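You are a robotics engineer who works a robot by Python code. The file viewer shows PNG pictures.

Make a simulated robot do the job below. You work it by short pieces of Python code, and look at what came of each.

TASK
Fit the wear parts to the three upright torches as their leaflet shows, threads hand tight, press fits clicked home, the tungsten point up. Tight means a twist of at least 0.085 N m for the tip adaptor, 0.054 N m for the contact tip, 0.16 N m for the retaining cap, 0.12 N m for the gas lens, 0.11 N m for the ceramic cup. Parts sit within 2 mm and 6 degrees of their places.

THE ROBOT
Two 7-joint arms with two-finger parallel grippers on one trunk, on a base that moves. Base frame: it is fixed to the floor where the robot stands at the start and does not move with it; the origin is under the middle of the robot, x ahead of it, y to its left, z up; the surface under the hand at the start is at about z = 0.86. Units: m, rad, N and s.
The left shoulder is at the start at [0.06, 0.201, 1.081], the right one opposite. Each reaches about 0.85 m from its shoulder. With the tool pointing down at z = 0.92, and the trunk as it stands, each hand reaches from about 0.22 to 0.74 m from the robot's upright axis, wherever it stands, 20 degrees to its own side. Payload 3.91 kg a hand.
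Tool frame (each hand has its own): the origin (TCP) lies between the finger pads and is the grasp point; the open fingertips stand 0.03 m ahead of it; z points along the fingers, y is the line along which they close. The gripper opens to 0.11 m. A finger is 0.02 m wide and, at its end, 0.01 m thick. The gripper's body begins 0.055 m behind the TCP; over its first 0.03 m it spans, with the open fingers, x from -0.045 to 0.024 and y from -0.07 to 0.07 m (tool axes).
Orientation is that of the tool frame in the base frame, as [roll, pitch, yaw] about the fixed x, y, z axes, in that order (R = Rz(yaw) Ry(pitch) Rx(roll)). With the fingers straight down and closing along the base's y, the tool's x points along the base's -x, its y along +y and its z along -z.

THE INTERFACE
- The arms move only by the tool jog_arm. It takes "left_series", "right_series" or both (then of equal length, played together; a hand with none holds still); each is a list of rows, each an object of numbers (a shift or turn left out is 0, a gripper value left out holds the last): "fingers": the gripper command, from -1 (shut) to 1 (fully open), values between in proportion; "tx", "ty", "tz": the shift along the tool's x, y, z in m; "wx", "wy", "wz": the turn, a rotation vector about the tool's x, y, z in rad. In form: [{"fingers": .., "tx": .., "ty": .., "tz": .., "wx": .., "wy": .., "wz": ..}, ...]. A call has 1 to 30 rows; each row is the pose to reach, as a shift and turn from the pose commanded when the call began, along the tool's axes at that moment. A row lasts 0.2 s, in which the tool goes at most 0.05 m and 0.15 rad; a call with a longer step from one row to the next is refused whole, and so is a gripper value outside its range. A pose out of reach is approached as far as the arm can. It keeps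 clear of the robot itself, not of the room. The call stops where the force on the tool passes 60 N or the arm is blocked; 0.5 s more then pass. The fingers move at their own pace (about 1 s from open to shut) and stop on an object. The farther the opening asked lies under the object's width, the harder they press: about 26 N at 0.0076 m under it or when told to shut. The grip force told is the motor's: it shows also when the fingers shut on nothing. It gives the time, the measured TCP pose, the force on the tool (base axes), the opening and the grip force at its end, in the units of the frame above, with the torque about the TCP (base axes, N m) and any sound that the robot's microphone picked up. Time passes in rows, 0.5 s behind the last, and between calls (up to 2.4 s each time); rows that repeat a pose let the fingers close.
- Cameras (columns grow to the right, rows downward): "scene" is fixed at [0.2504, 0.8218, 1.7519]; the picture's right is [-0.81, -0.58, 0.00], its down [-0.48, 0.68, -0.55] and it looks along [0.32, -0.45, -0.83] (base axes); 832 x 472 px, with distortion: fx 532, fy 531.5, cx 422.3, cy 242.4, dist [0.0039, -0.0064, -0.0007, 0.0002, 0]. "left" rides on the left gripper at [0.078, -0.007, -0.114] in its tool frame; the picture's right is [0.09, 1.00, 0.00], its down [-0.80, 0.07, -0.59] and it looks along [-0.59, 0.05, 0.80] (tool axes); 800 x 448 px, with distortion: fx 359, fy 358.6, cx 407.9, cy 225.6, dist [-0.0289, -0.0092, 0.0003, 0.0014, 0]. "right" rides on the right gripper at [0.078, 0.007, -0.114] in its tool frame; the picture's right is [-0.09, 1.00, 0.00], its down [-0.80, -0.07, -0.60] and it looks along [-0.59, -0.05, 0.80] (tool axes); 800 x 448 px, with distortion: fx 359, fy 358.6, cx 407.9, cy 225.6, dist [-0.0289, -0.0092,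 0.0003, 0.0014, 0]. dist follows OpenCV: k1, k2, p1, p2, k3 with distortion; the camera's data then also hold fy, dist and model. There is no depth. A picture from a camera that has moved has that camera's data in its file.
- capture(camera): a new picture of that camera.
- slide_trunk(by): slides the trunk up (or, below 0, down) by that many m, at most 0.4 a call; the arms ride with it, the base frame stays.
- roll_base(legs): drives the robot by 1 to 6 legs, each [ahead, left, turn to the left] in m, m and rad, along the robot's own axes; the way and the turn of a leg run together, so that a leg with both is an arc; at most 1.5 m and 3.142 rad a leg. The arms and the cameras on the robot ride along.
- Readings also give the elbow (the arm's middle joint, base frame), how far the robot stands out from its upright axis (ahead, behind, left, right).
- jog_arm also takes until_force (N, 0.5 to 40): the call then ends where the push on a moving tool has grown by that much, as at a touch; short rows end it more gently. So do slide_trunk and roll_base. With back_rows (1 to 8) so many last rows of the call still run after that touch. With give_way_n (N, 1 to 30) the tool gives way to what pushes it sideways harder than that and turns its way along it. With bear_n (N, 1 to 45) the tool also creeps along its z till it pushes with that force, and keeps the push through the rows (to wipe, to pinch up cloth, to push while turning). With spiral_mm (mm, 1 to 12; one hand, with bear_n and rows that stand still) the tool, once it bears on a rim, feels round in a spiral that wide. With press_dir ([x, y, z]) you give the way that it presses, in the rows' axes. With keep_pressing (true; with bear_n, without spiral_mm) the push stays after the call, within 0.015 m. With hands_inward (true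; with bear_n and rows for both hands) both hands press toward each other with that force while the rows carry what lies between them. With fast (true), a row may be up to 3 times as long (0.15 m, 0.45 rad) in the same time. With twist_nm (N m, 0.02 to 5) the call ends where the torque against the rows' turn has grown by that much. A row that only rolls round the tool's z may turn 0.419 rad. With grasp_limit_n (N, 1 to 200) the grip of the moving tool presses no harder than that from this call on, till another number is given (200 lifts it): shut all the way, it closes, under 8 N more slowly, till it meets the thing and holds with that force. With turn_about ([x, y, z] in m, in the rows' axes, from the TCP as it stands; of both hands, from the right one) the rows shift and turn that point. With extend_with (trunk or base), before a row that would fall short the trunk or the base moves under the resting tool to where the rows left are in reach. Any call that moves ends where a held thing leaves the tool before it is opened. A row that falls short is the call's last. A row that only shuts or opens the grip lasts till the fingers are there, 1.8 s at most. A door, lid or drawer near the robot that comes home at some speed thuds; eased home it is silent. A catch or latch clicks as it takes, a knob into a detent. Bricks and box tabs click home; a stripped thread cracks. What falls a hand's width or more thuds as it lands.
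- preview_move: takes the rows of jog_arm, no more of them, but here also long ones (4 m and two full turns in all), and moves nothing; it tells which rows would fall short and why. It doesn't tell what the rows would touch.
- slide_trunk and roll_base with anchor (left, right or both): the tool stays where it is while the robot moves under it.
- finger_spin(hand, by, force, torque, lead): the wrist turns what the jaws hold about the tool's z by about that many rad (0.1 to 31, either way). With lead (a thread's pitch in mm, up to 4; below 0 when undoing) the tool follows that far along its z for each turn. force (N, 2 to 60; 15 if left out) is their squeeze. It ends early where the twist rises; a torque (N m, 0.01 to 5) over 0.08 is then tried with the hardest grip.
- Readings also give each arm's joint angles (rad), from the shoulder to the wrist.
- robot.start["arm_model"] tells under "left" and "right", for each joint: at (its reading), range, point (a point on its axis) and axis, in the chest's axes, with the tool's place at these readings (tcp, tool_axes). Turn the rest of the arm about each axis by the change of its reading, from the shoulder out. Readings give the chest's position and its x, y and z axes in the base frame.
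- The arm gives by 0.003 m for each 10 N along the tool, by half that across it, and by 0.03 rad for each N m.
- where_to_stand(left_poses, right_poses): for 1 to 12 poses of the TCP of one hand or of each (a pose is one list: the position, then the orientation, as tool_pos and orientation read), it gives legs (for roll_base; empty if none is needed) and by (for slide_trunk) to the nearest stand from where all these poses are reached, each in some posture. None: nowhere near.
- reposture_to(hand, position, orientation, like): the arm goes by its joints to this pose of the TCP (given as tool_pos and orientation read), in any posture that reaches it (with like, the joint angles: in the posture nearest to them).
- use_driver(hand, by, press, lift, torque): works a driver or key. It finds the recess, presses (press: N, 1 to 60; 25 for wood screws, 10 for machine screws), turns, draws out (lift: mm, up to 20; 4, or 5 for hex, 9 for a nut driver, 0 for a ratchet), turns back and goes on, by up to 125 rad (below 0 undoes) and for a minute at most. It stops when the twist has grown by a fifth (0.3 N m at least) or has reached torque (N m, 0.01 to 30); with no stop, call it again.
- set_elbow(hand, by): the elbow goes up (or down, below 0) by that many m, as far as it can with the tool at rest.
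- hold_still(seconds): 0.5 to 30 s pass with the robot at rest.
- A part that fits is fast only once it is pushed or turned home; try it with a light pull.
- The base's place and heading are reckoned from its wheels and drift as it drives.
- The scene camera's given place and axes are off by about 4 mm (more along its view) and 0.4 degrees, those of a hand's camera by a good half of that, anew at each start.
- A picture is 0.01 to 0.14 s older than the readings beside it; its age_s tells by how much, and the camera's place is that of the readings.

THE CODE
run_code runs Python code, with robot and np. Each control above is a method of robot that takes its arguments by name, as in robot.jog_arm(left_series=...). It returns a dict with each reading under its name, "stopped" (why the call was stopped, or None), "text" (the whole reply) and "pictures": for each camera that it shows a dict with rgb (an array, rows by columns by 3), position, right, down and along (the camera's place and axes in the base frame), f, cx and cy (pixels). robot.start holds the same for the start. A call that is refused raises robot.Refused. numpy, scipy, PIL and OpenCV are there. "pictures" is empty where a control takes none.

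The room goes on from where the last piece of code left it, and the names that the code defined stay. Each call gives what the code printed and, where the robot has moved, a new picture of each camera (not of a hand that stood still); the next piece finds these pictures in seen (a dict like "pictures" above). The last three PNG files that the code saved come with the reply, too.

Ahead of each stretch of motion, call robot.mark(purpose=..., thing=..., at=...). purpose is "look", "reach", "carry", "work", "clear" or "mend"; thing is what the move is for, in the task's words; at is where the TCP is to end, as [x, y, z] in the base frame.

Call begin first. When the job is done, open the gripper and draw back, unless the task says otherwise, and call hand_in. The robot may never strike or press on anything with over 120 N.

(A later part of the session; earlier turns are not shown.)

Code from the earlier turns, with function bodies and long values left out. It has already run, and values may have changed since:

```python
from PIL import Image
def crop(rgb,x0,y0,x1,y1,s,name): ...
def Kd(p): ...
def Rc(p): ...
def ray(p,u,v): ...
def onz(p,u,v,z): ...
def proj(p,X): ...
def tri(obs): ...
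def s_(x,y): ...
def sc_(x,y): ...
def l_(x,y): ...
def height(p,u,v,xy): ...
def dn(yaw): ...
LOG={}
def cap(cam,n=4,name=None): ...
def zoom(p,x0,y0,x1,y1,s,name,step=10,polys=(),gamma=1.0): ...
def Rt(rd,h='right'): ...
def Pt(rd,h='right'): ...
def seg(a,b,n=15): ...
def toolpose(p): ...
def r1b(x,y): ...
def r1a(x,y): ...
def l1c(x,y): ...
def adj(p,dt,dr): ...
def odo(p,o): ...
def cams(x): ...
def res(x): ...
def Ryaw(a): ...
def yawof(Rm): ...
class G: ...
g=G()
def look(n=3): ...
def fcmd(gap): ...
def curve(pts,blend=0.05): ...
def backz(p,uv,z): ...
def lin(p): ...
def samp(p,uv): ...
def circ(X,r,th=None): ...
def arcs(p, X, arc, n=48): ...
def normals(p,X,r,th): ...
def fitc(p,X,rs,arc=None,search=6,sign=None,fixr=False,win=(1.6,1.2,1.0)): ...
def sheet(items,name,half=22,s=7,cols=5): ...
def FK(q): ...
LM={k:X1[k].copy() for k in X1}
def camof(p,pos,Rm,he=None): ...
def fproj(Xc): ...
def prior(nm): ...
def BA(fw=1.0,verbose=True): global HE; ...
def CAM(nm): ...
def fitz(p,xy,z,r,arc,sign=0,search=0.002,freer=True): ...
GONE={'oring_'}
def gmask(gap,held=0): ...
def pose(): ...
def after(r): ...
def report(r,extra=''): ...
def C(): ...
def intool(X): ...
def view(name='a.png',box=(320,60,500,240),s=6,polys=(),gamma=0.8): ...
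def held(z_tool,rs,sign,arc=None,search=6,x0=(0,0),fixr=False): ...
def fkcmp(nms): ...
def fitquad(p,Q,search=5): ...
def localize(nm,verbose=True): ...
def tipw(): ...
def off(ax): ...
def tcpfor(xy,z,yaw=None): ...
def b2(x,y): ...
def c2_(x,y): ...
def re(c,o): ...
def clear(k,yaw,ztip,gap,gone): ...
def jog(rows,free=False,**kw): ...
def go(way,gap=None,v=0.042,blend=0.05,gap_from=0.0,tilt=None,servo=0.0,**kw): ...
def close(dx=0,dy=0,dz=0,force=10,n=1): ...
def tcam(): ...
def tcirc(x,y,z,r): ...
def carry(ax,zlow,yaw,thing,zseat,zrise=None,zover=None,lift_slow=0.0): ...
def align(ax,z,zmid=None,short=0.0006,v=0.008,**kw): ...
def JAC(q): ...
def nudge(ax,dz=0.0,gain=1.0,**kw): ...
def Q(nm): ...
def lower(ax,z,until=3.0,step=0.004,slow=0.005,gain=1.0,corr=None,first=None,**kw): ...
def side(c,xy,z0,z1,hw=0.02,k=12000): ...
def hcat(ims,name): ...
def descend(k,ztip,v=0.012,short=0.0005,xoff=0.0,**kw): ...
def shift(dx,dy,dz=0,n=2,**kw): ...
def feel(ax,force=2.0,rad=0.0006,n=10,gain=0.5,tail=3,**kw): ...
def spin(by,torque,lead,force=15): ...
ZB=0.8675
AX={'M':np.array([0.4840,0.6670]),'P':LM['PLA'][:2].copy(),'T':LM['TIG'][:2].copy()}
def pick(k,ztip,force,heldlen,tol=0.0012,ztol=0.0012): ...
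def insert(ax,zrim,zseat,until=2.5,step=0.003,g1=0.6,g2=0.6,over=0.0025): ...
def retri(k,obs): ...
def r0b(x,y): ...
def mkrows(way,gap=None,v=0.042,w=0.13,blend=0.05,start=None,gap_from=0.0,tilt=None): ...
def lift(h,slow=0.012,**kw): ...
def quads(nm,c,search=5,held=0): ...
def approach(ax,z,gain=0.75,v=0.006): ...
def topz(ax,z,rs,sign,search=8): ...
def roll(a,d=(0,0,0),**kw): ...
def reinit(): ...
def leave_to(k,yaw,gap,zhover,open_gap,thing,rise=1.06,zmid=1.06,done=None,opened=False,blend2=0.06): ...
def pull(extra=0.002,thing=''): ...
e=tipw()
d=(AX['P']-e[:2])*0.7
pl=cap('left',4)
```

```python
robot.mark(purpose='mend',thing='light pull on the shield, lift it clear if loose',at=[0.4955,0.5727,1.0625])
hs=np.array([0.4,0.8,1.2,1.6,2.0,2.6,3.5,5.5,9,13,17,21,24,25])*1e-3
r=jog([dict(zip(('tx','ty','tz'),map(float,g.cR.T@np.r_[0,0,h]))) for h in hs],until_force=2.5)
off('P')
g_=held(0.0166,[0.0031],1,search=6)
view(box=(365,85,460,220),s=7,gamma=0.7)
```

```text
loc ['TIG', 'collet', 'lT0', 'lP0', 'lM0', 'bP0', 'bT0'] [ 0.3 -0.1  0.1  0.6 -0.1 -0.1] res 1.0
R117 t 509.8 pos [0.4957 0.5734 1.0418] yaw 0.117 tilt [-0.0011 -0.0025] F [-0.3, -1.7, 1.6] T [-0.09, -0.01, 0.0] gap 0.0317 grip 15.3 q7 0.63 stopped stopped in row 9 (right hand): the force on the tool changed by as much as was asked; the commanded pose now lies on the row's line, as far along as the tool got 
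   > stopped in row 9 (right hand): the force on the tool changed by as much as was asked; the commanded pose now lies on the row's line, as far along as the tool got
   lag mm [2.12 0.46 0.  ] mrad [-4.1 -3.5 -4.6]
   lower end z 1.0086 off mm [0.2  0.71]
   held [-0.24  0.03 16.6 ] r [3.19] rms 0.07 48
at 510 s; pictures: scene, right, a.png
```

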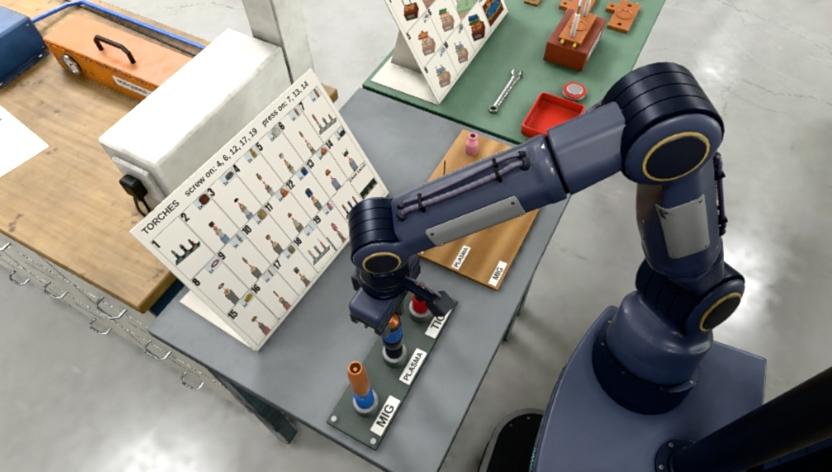

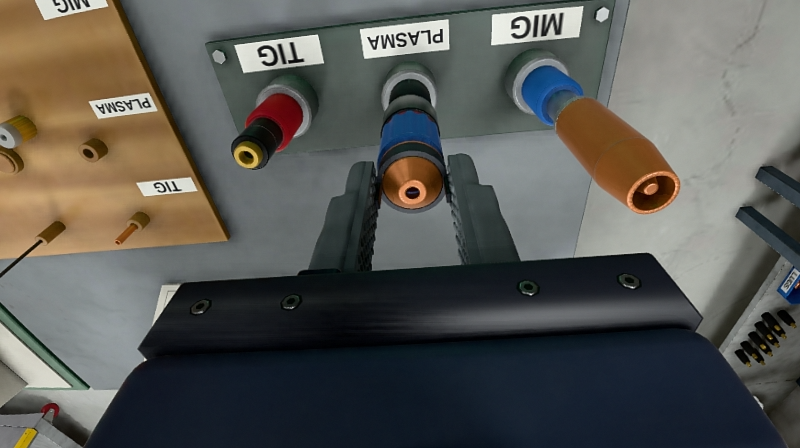

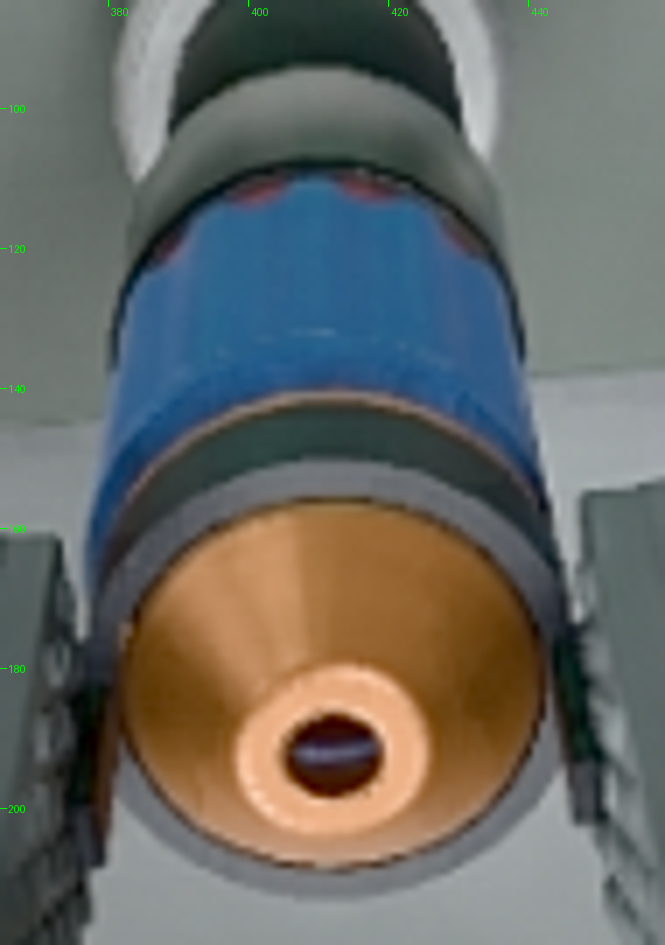

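```python
robot.mark(purpose='mend',thing='shield with stand-off guide: lift well clear',at=[0.4955,0.5727,1.066])
e=tipw(); d=(AX['P']-e[:2])*1.0
jog([dict(zip(('tx','ty','tz'),map(float,g.cR.T@np.r_[d,h]))) for h in (0.002,0.008,0.016,0.022,0.024)])
off('P')
g_=held(0.0166,[0.0031],1,search=6)
view(box=(365,70,460,220),s=6,gamma=0.7)
```

```text
loc ['lens', 'TIG', 'collet', 'lT0', 'lP0', 'lM0', 'bP0', 'bT0'] [ 0.1  0.2 -0.7  1.5 -0.1  0.2] res 1.2
R118 t 511.1 pos [0.4958 0.5724 1.0649] yaw 0.117 tilt [ 0.0008 -0.0027] F [-1.0, -0.2, 0.2] T [0.0, 0.0, 0.04] gap 0.0317 grip 15.3 q7 0.63 stopped None 
   lag mm [ 2.47  0.12 -0.95] mrad [-2.2 -3.7 -4.7]
   lower end z 1.0317 off mm [ 0.36 -0.28]
   held [-0.1   0.03 16.6 ] r [3.27] rms 0.06 48
at 511 s; pictures: scene, right, a.png
```

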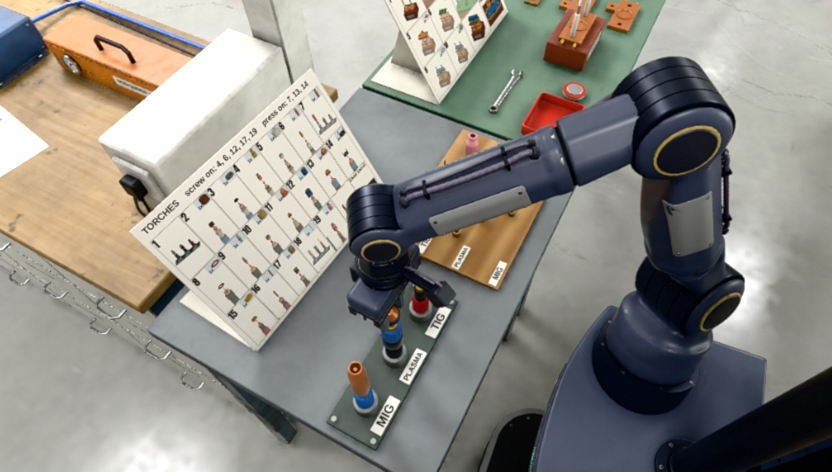

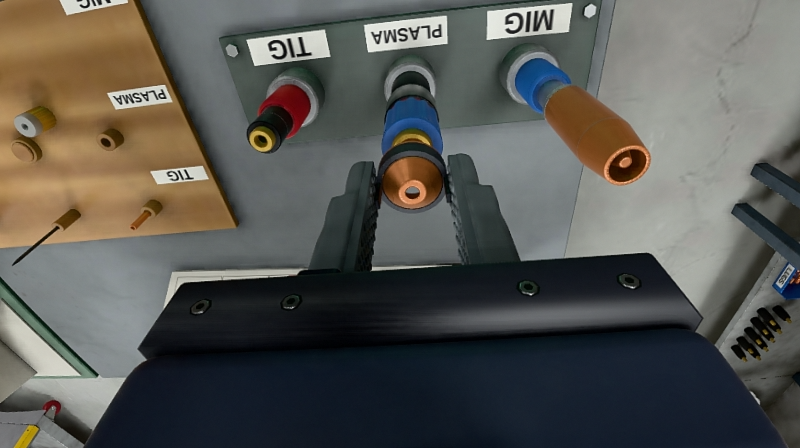

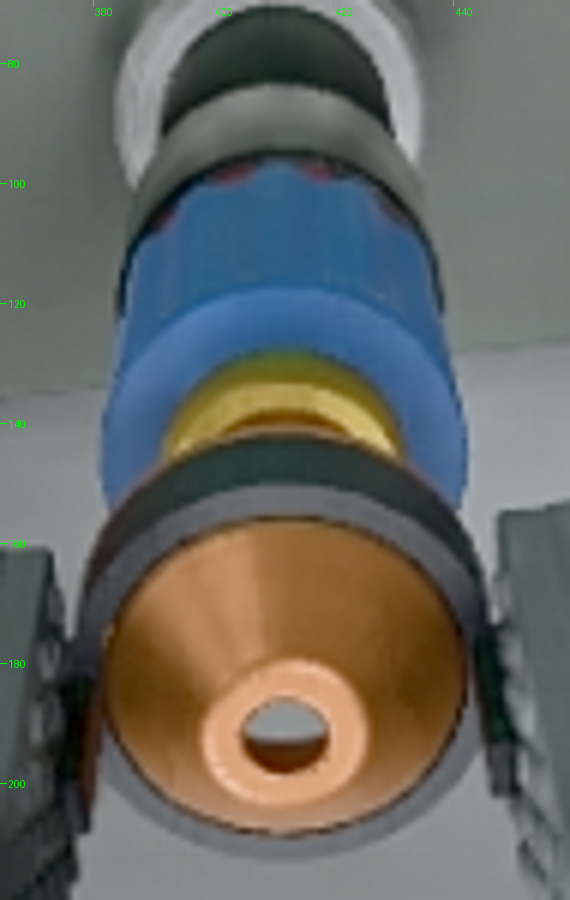

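```python
robot.mark(purpose='mend',thing='press the shield home again',at=[0.4955,0.5727,1.0375])
lower('P',0.9985,until=8,step=0.004,slow=0.013,gain=0.6)
g_=held(0.0166,[0.0031],1,search=6)
view(box=(365,95,460,220),s=7,gamma=0.7)
```

```text
loc ['TIG', 'collet', 'lT0', 'lP0', 'lM0', 'bP0', 'bT0'] [ 0.5 -0.7  0.1  0.1 -0.   0.2] res 1.5
R119 t 514.5 pos [0.4953 0.5732 1.0374] yaw 0.117 tilt [-0.0008 -0.0028] F [-0.3, -1.5, -0.2] T [-0.07, 0.01, -0.02] gap 0.0317 grip 15.3 q7 0.632 stopped stopped in row 15 (right hand): the force on the tool changed by as much as was asked; the commanded pose now lies on the row's line, as far along as the tool got 
   > stopped in row 15 (right hand): the force on the tool changed by as much as was asked; the commanded pose now lies on the row's line, as far along as the tool got
   lag mm [2.19 0.84 0.  ] mrad [-3.8 -3.8 -5. ]
   corr [-0.21  0.17] got [ -0.48   0.82 -27.5 ]
   lower end z 1.0042 off mm [-0.13  0.55]
   held [-0.25  0.01 16.6 ] r [3.18] rms 0.06 48
at 515 s; pictures: scene, right, a.png
```

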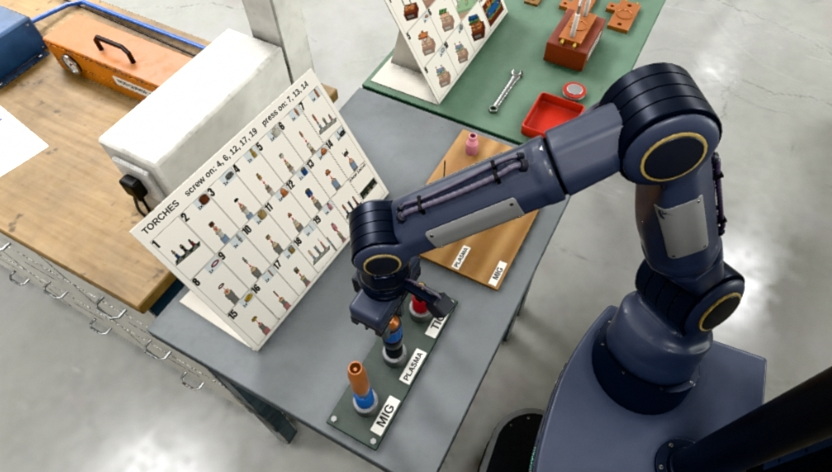

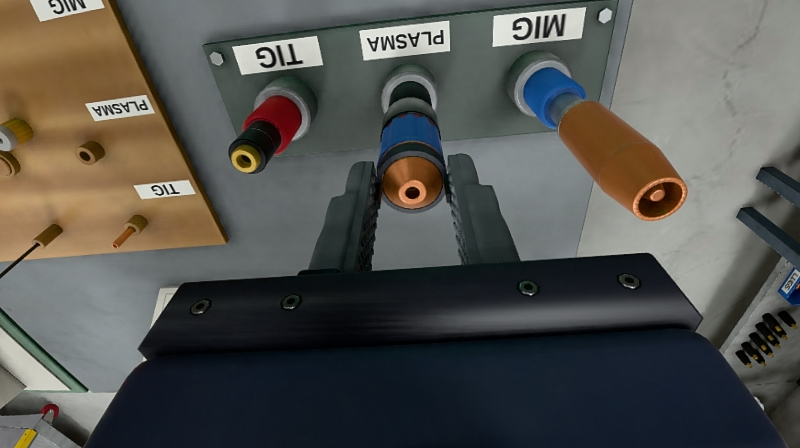

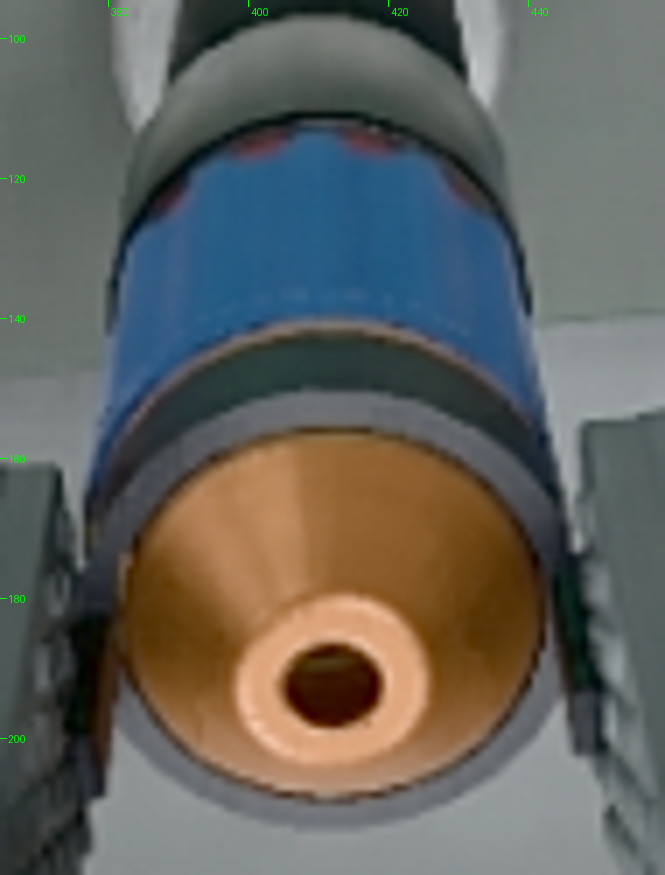

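```python
e=tipw(); d=np.array([0.0,-0.0006])
rows=[dict(zip(('tx','ty','tz'),map(float,g.cR.T@np.r_[d,-h]))) for h in (0,0,0.001,0.002,0.003,0.004,0.005,0.006,0.007,0.008)]
r=jog(rows,until_force=18); off('P')
g_=held(0.0166,[0.0031],1,search=6)
view(box=(365,95,460,220),s=7,gamma=0.7)
```

```text
loc ['TIG', 'collet', 'lT0', 'lP0', 'lM0', 'bP0', 'bT0'] [-0.7 -0.   0.2  1.4  0.8 -0.8] res 2.1
R120 t 516.9 pos [0.4957 0.5724 1.0363] yaw 0.117 tilt [ 0.0018 -0.0065] F [-1.8, -2.9, 14.7] T [-0.07, 0.02, 0.01] gap 0.0318 grip 15.6 q7 0.63 stopped None 
   lag mm [2.56 0.58 6.93] mrad [-1.2 -7.5 -4.7]
   lower end z 1.0031 off mm [ 0.36 -0.22]
   held [-0.74 -0.03 16.6 ] r [3.2] rms 0.06 46
at 517 s; pictures: scene, a.png
```

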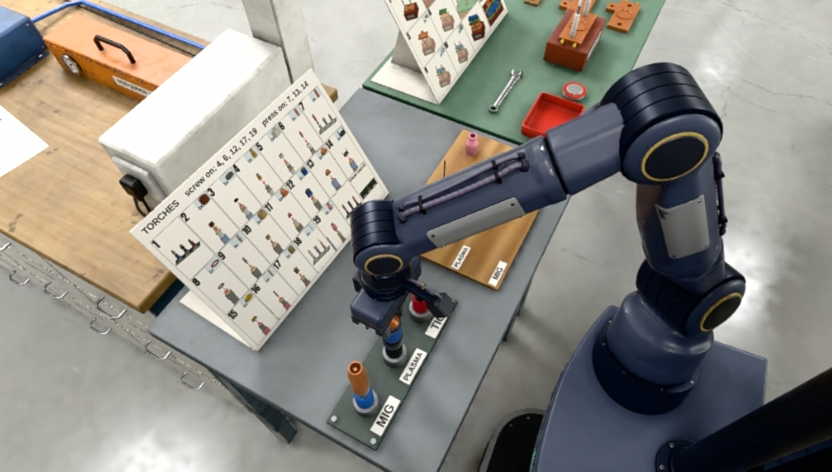

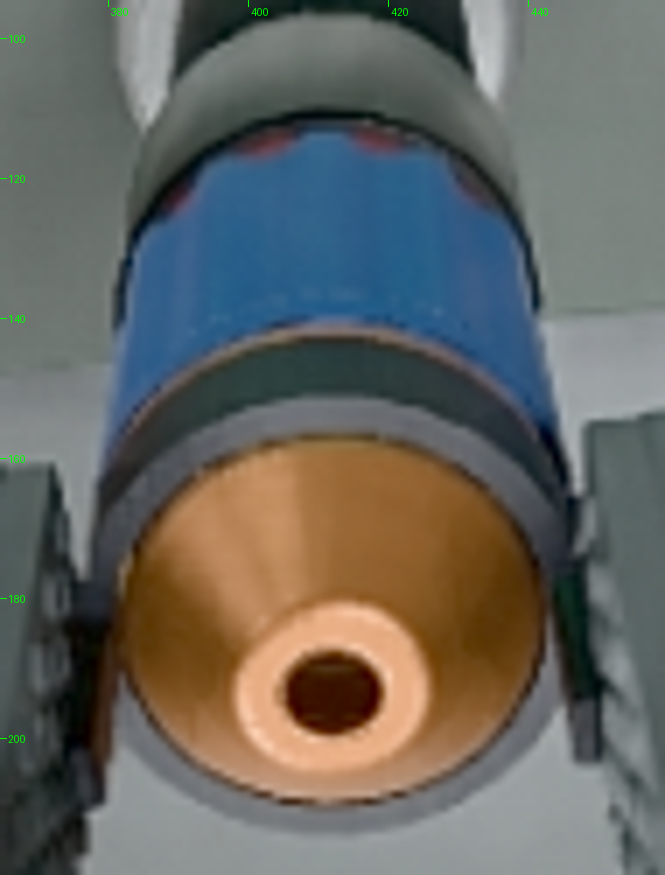

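```python
robot.mark(purpose='mend',thing='let go of the guide to press on the shield itself',at=[0.496,0.5727,1.064])
def W(d,**k): return dict(zip(('tx','ty','tz'),map(float,g.cR.T@np.array(d,float))),**k)
fo=fcmd(0.041)
rows=[W([0,0,0.0055]),W([0,0,0.0055],fingers=fo),W([0,0,0.012]),W([0,0,0.026]),W([0,0,0.0345]),W([0,0,0.0345],fingers=-1.0)]
g.held=0
r=jog(rows)
g.tip=np.array([0,0,0.03]); off('P')
view(box=(365,85,460,220),s=7,gamma=0.7)
pl=cap('left',4); zoom(pl,55,140,155,230,9,'b.png',10,gamma=.6)
```

```text
loc ['lens', 'TIG', 'collet', 'lT0', 'lP0', 'bP0', 'bT0'] [-0.1  0.4  0.2  0.4  0.8  0.9] res 1.5
R121 t 520.5 pos [0.4959 0.5725 1.0643] yaw 0.118 tilt [ 0.0043 -0.0048] F [-0.4, -0.1, 0.1] T [0.0, -0.01, -0.02] gap 0.0 grip 7.4 q7 0.634 stopped None 
   lag mm [2.76 0.74 0.46] mrad [ 1.3 -5.8 -4.3]
   lower end z 1.0343 off mm [-0.   -0.05]
at 521 s; pictures: scene, right, a.png, b.png
```

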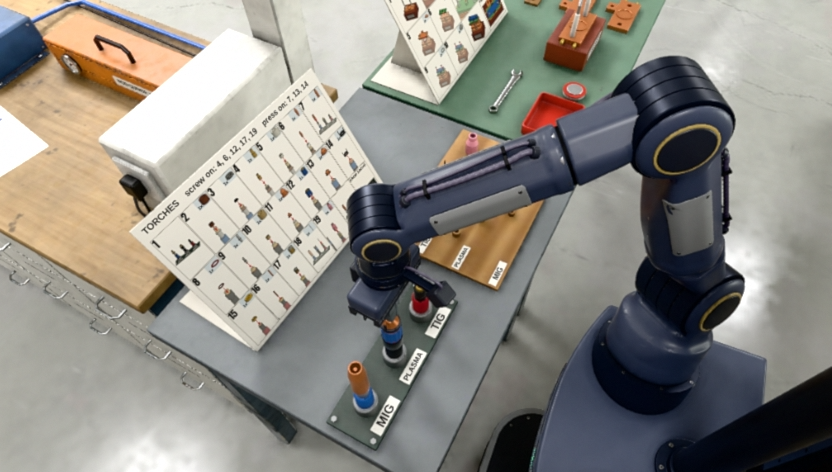

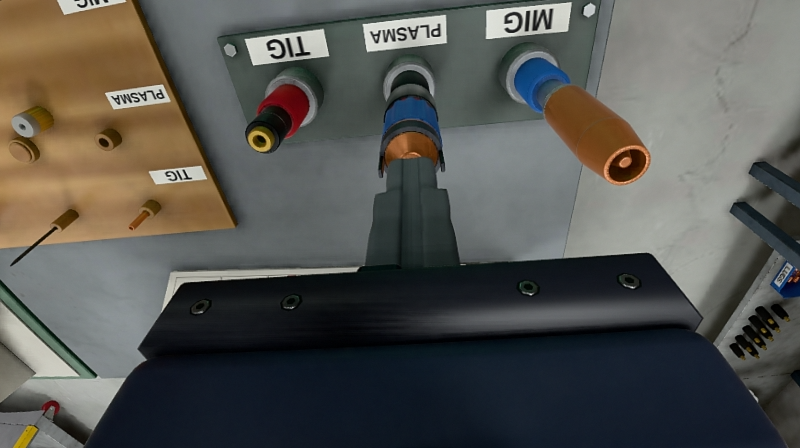

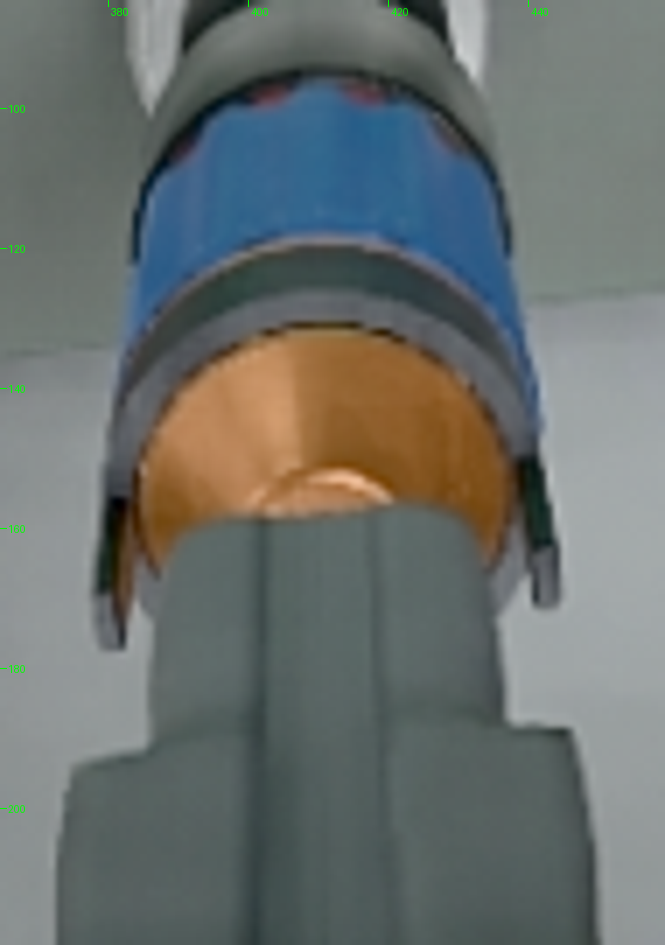

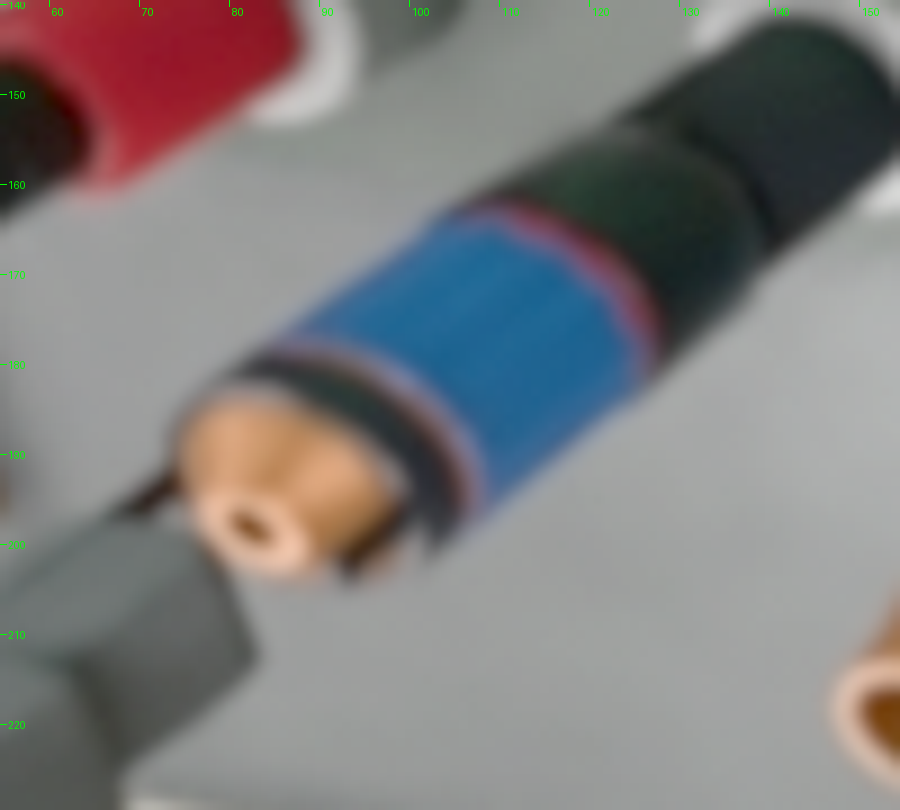

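```python
robot.mark(purpose='mend',thing='press the shield home by its top',at=[0.496,0.5727,1.0505])
lower('P',1.0125,until=15,step=0.004,slow=0.011,gain=0.5)
view(box=(365,85,460,220),s=7,gamma=0.7)
```

```text
loc ['TIG', 'collet', 'lT0', 'lP0', 'lM0', 'bP0', 'bT0'] [-0.2 -0.   0.4  0.   0.5  1. ] res 2.1
R122 t 523.1 pos [0.4957 0.5727 1.0508] yaw 0.117 tilt [ 0.0023 -0.0035] F [-0.5, -0.5, 2.8] T [-0.04, 0.0, 0.0] gap 0.0 grip 7.5 q7 0.634 stopped stopped in row 10 (right hand): the force on the tool changed by as much as was asked; the commanded pose now lies on the row's line, as far along as the tool got 
   > heard: snap
   > stopped in row 10 (right hand): the force on the tool changed by as much as was asked; the commanded pose now lies on the row's line, as far along as the tool got
   lag mm [2.55 0.91 0.  ] mrad [-0.7 -4.5 -4.6]
   corr [0.   0.03] got [ -0.25   0.13 -13.58]
   lower end z 1.0208 off mm [-0.25  0.08]
at 523 s; pictures: scene, right, a.png
```

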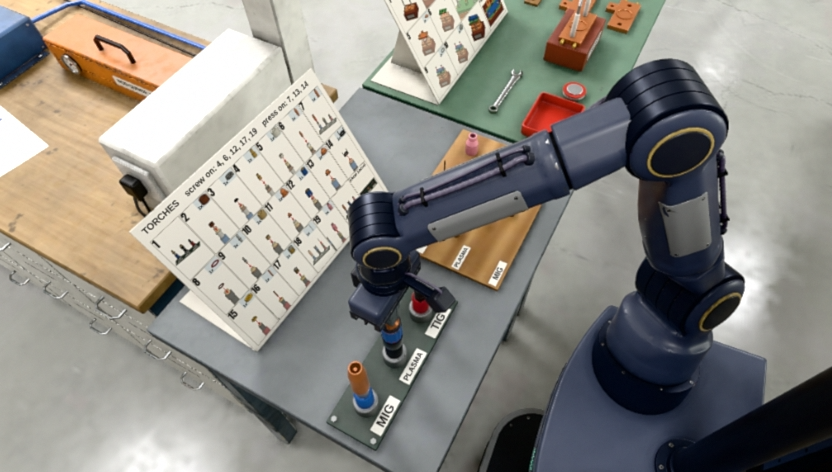

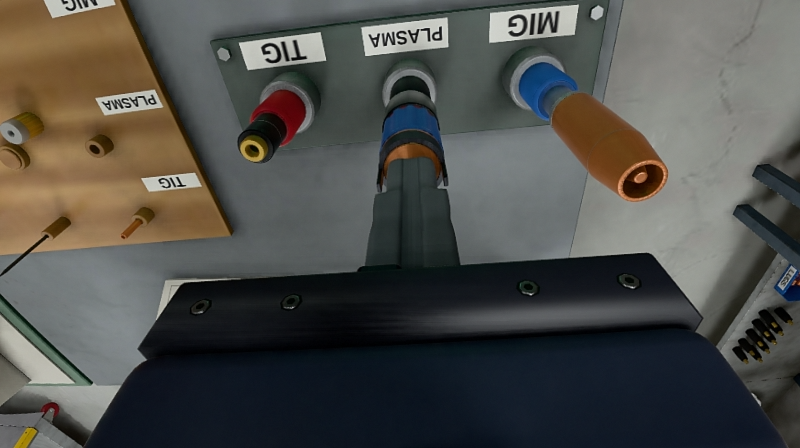

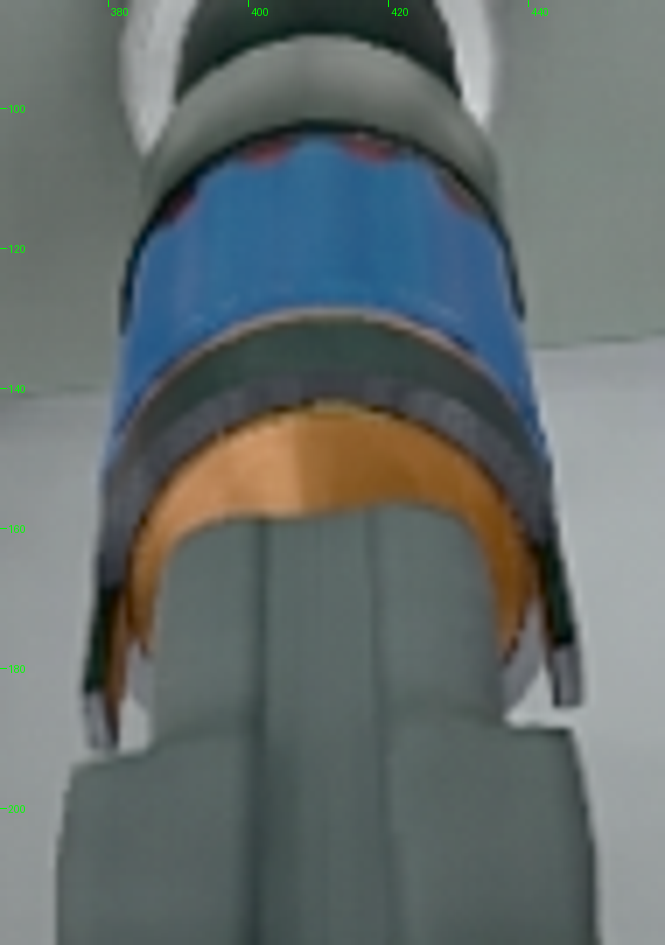

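```python
for nm in ('R99','R113','R119','R106'):
    c=CAM(nm); f=fitc(c,LM['TIG'],[0.0042,0.0069],sign=[1,-1],search=3)
    s=fitz(c,f['X'][:2],0.9635,0.0105,(-70,70),sign=0,search=0.003)
    print(nm,np.round(f['X'],4),np.round(f['r']*1e3,2),'shoulder',round(s['z'],4),round(s['r'],4))
leave_to('yellow',0.1,0.038,0.918,0.04,'yellow insulator ring',rise=1.10,zmid=1.04,done='shield',opened=True)
c=C(); X=LM['yellow']; u,v=proj(c,X[None])[0]; print(u,v, intool(X))
f=fitc(c,X,[0.0078,0.013],sign=[1,-1],search=4); print(f['X'],f['r'],f['rms'])
fb=fitc(c,np.r_[X[:2],ZB],[f['r'][1]],arc=(-55,55),search=2,sign=0,fixr=True); print(fb['X'],fb['rms'])
view(box=(int(u-45),int(v-45),int(u+45),int(v+35)),s=10,gamma=.7)
```

```text
R99 [0.508  0.4785 0.9702] [4.32 6.82] shoulder 0.9664 0.0113
R113 [0.508  0.4785 0.9702] [4.29 6.79] shoulder 0.9664 0.0114
R119 [0.5079 0.4785 0.9702] [4.29 6.84] shoulder 0.9663 0.0116
R106 [0.508  0.4784 0.9702] [4.3  6.86] shoulder 0.9664 0.0117
   loc ['yellow', 'bT0'] [ 0.1  0.   0.  -0.  -0.1 -0.2] res 1.2
R123 t 527.3 pos [0.5009 0.1156 0.9193] yaw 0.095 tilt [ 0.0035 -0.0005] F [-0.2, -1.2, -0.2] T [0.02, 0.01, -0.01] gap 0.038 grip 0.1 q7 -0.632 stopped None 
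   lag mm [-2.77 -0.61  1.32] mrad [ 0.5 -1.5 -4.9]
   err mm [-2.77 -0.61  1.32] rows 16
412.2593612303242 168.6546473343226 [-0.00277491  0.00019836  0.04373403]
[0.5036603  0.11619125 0.87558949] [0.0078163  0.01292895] 0.056446874572935804
[0.5036697  0.11619599 0.8675    ] 0.043360338725616204
at 527 s; pictures: scene, right, a.png
```

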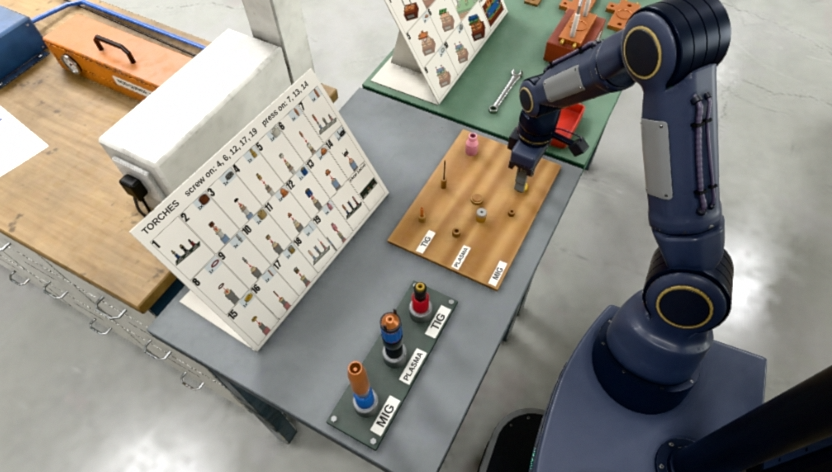

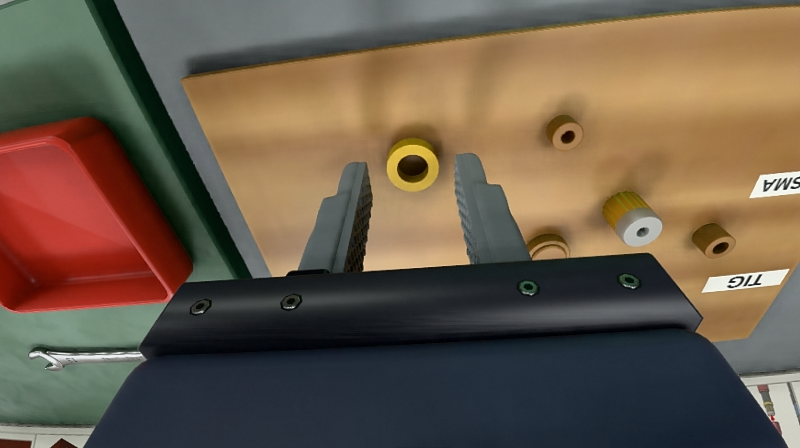

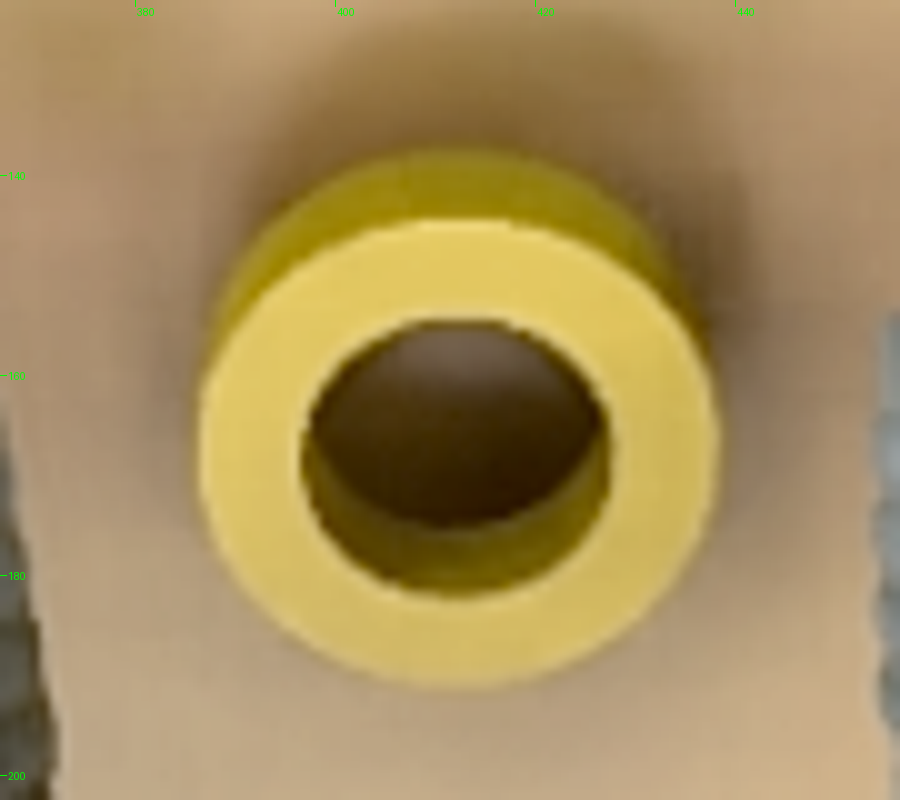

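```python
robot.mark(purpose='reach',thing='yellow insulator ring',at=[0.5037,0.1162,0.8998])
t=descend('yellow',0.8702,short=0.0014)
GONE.add('yellow'); g.held=0.003; dz=pose()[0][2]-0.03-0.870
if np.hypot(t[0],t[1])>0.0015 or dz>0.0015: close(t[0]*.6,t[1]*.6,max(0,dz)*.5,force=10)
else: close(force=10)
g.zt=pose()[0][2]-LM['yellow'][2]; g.zb=pose()[0][2]-ZB; print(g.zt,g.zb)
f=held(g.zt,[0.0078],1,search=6)
c=CAM('R99'); A=AX['T']
zoom(LOG['R99'],185,85,255,145,14,'a.png',10,[proj(c,circ(np.r_[A,0.9702],0.0068)),proj(c,circ(np.r_[A,0.9622],0.0068)),proj(c,circ(np.r_[A,0.9622],0.0105))],0.55)
```

```text
loc ['yellow'] [-1.2 -0.8 -0.5 -0.2  0.2 -0. ] res 0.4
R124 t 528.5 pos [0.5026 0.1159 0.9004] yaw 0.095 tilt [ 0.0023 -0.0007] F [0.1, -0.6, 0.4] T [0.02, -0.01, 0.02] gap 0.038 grip 0.1 q7 -0.654 stopped None 
   lag mm [-2.07 -0.55  1.37] mrad [-0.7 -1.7 -5.1]
   part in tool [-1.09  0.18 24.86] tips z 0.8704
   loc [] [0. 0. 0. 0. 0. 0.] res 
R125 t 529.9 pos [0.5017 0.1162 0.9003] yaw 0.095 tilt [0.0031 0.0041] F [0.3, 0.7, 0.6] T [0.01, 0.0, 0.03] gap 0.0253 grip 8.6 q7 -0.653 stopped None 
   > right_mean force: [-0.06, 0.1, -0.14]
   lag mm [-2.64 -0.14  1.02] mrad [ 0.1  3.1 -4.8]
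0.02471292463286512 0.03280241612632817
   held [-1.55  0.06 24.71] r [7.86] rms 0.06 48
at 530 s; pictures: scene, right, a.png
```

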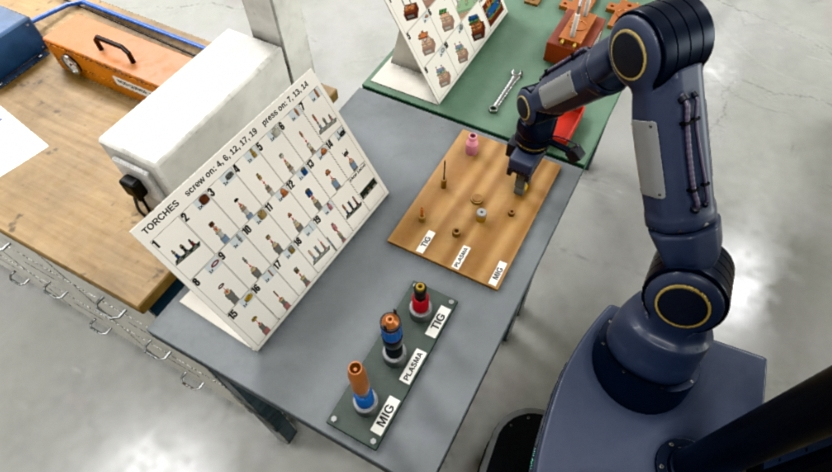

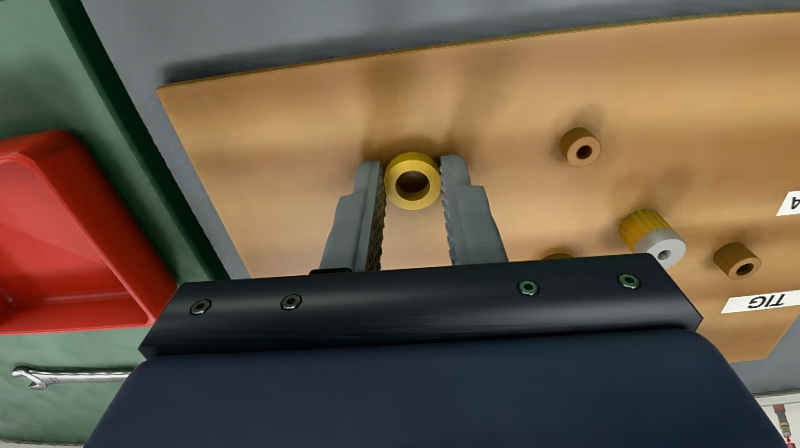

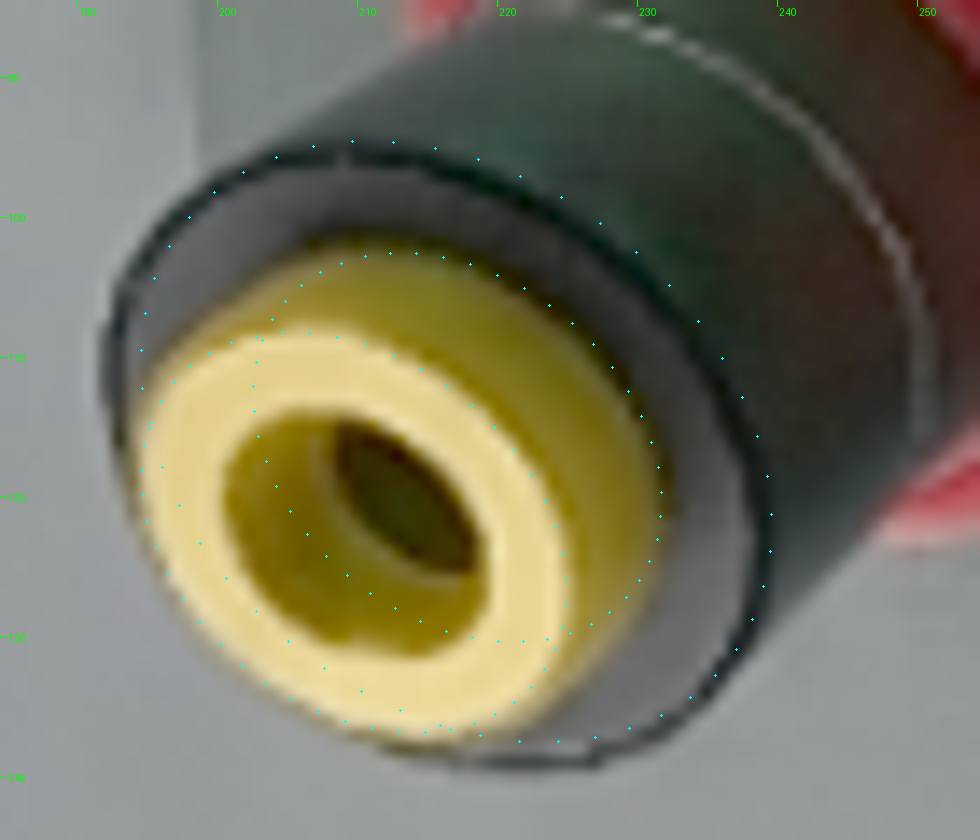

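```python
g.tip=np.array([-0.00155,0.00006,0.0328])
g.cp=g.cp+0.6*(pose()[0]-g.cp)
carry('T',0.982,0.1,'yellow insulator ring',0.964,zrise=1.0,zover=1.05)
f=held(g.zt,[0.0078],1,search=6)
view(box=(365,115,460,220),s=8,gamma=0.7,polys=[proj(C(),circ(np.r_[AX['T'],0.9702],0.0068)),proj(C(),circ(np.r_[AX['T'],0.964],0.011))])
```

```text
loc ['lens', 'collet', 'lT0', 'lP0', 'bP0', 'bT0'] [ 0.1 -0.  -0.4 -0.3 -0.1 -0.5] res 2.3
R126 t 533.3 pos [0.5084 0.4801 1.0156] yaw 0.095 tilt [ 0.0019 -0.0005] F [0.0, 0.1, -0.3] T [0.02, -0.01, 0.0] gap 0.0253 grip 8.4 q7 0.454 stopped None 
   lag mm [1.96 1.81 0.78] mrad [-1.1 -1.5 -5. ]
   err mm [1.96 1.81 0.78] rows 13
   lower end z 0.9828 off mm [1.98 1.86]
   held [-1.59  0.06 24.71] r [7.86] rms 0.08 39
at 533 s; pictures: scene, right, a.png
```

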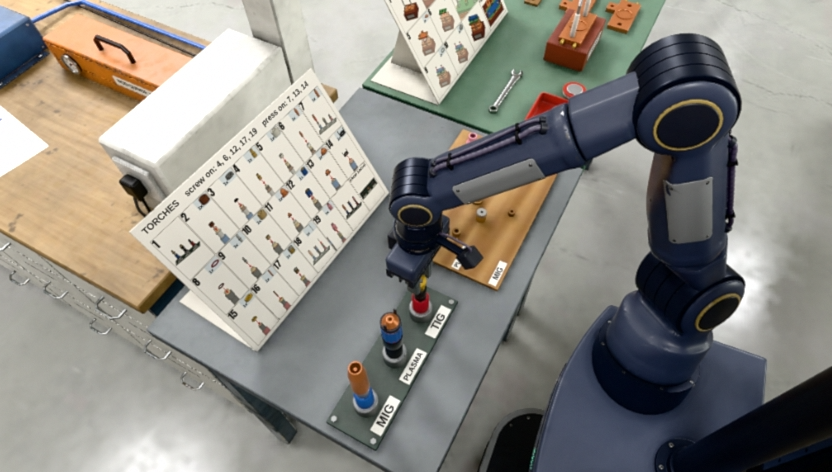

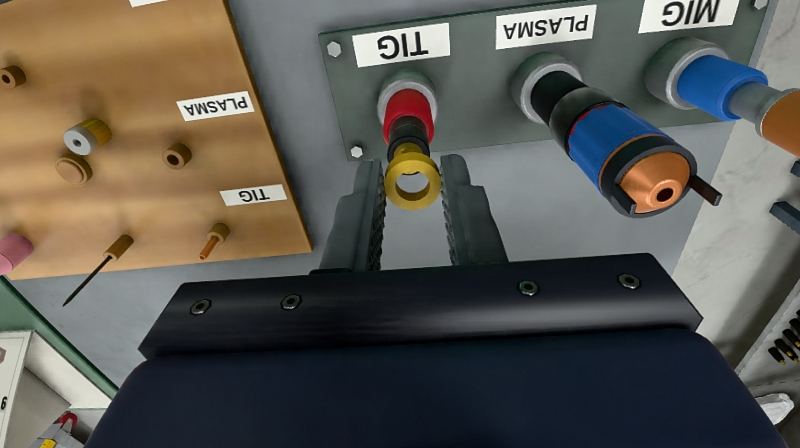

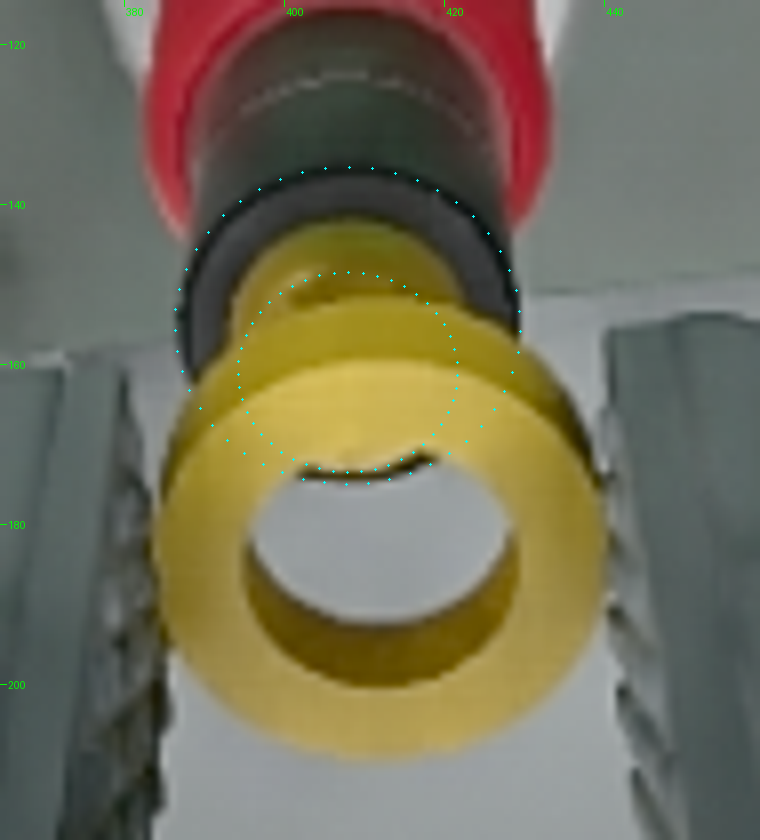

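```python
approach('T',0.9735,gain=0.7)
```

```text
loc ['lens', 'collet', 'lT0', 'lP0', 'bP0', 'bT0'] [ 0.7 -0.1 -0.6  0.  -0.2  0.1] res 2.2
R127 t 534.5 pos [0.5071 0.4767 1.0054] yaw 0.095 tilt [0.0009 0.0002] F [-0.6, 0.7, 0.5] T [-0.01, -0.02, 0.03] gap 0.0253 grip 8.7 q7 0.447 stopped None 
   lag mm [ 1.72 -0.55 -0.28] mrad [-2.1 -0.8 -5.2]
   lower end z 0.9726 off mm [ 0.62 -1.56]
at 535 s; pictures: scene, right
```

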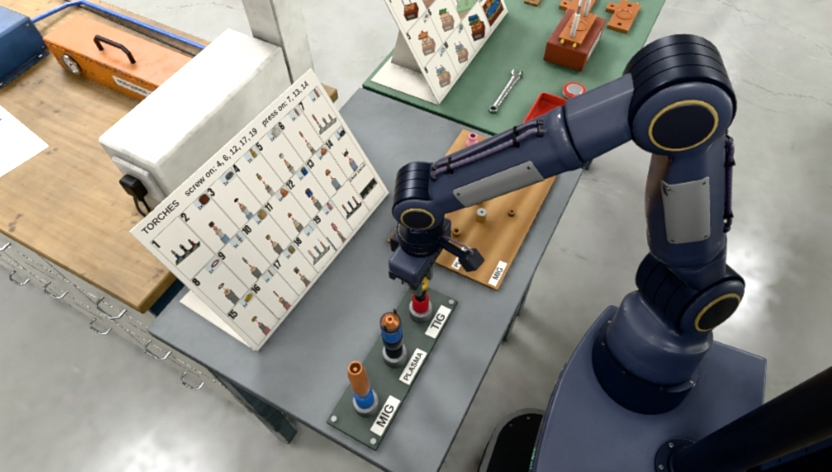

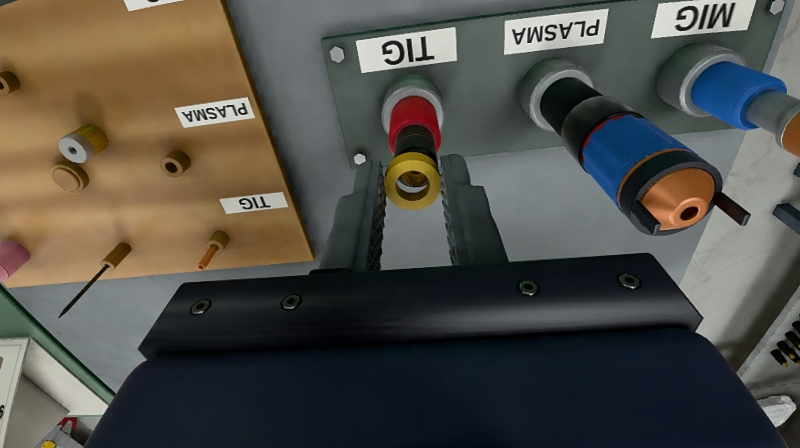

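```python
r=feel('T',2.5,0.0003,n=6,gain=.8,tail=6)
f=held(g.zt,[0.0078],1,search=6)
view(box=(365,115,460,220),s=8,gamma=0.7)
```

```text
loc ['lens', 'lT0', 'lP0', 'bP0', 'bT0'] [ 0.3 -0.3 -0.9 -0.1 -0.4 -0.1] res 2.3
R128 t 537.3 pos [0.5065 0.4788 0.9969] yaw 0.095 tilt [ 0.0011 -0.001 ] F [-0.3, -0.3, 2.8] T [-0.03, 0.02, 0.0] gap 0.0253 grip 8.4 q7 0.449 stopped None 
   > right_mean force: [-0.73, -0.71, 0.5]
   lag mm [1.62 0.32 0.  ] mrad [-1.9 -2.  -5.2]
   got [-0.56  2.12 -8.43]
   lower end z 0.9641 off mm [0.06 0.56]
   held [-1.54  0.04 24.71] r [7.91] rms 0.09 38
at 537 s; pictures: scene, right, a.png
```

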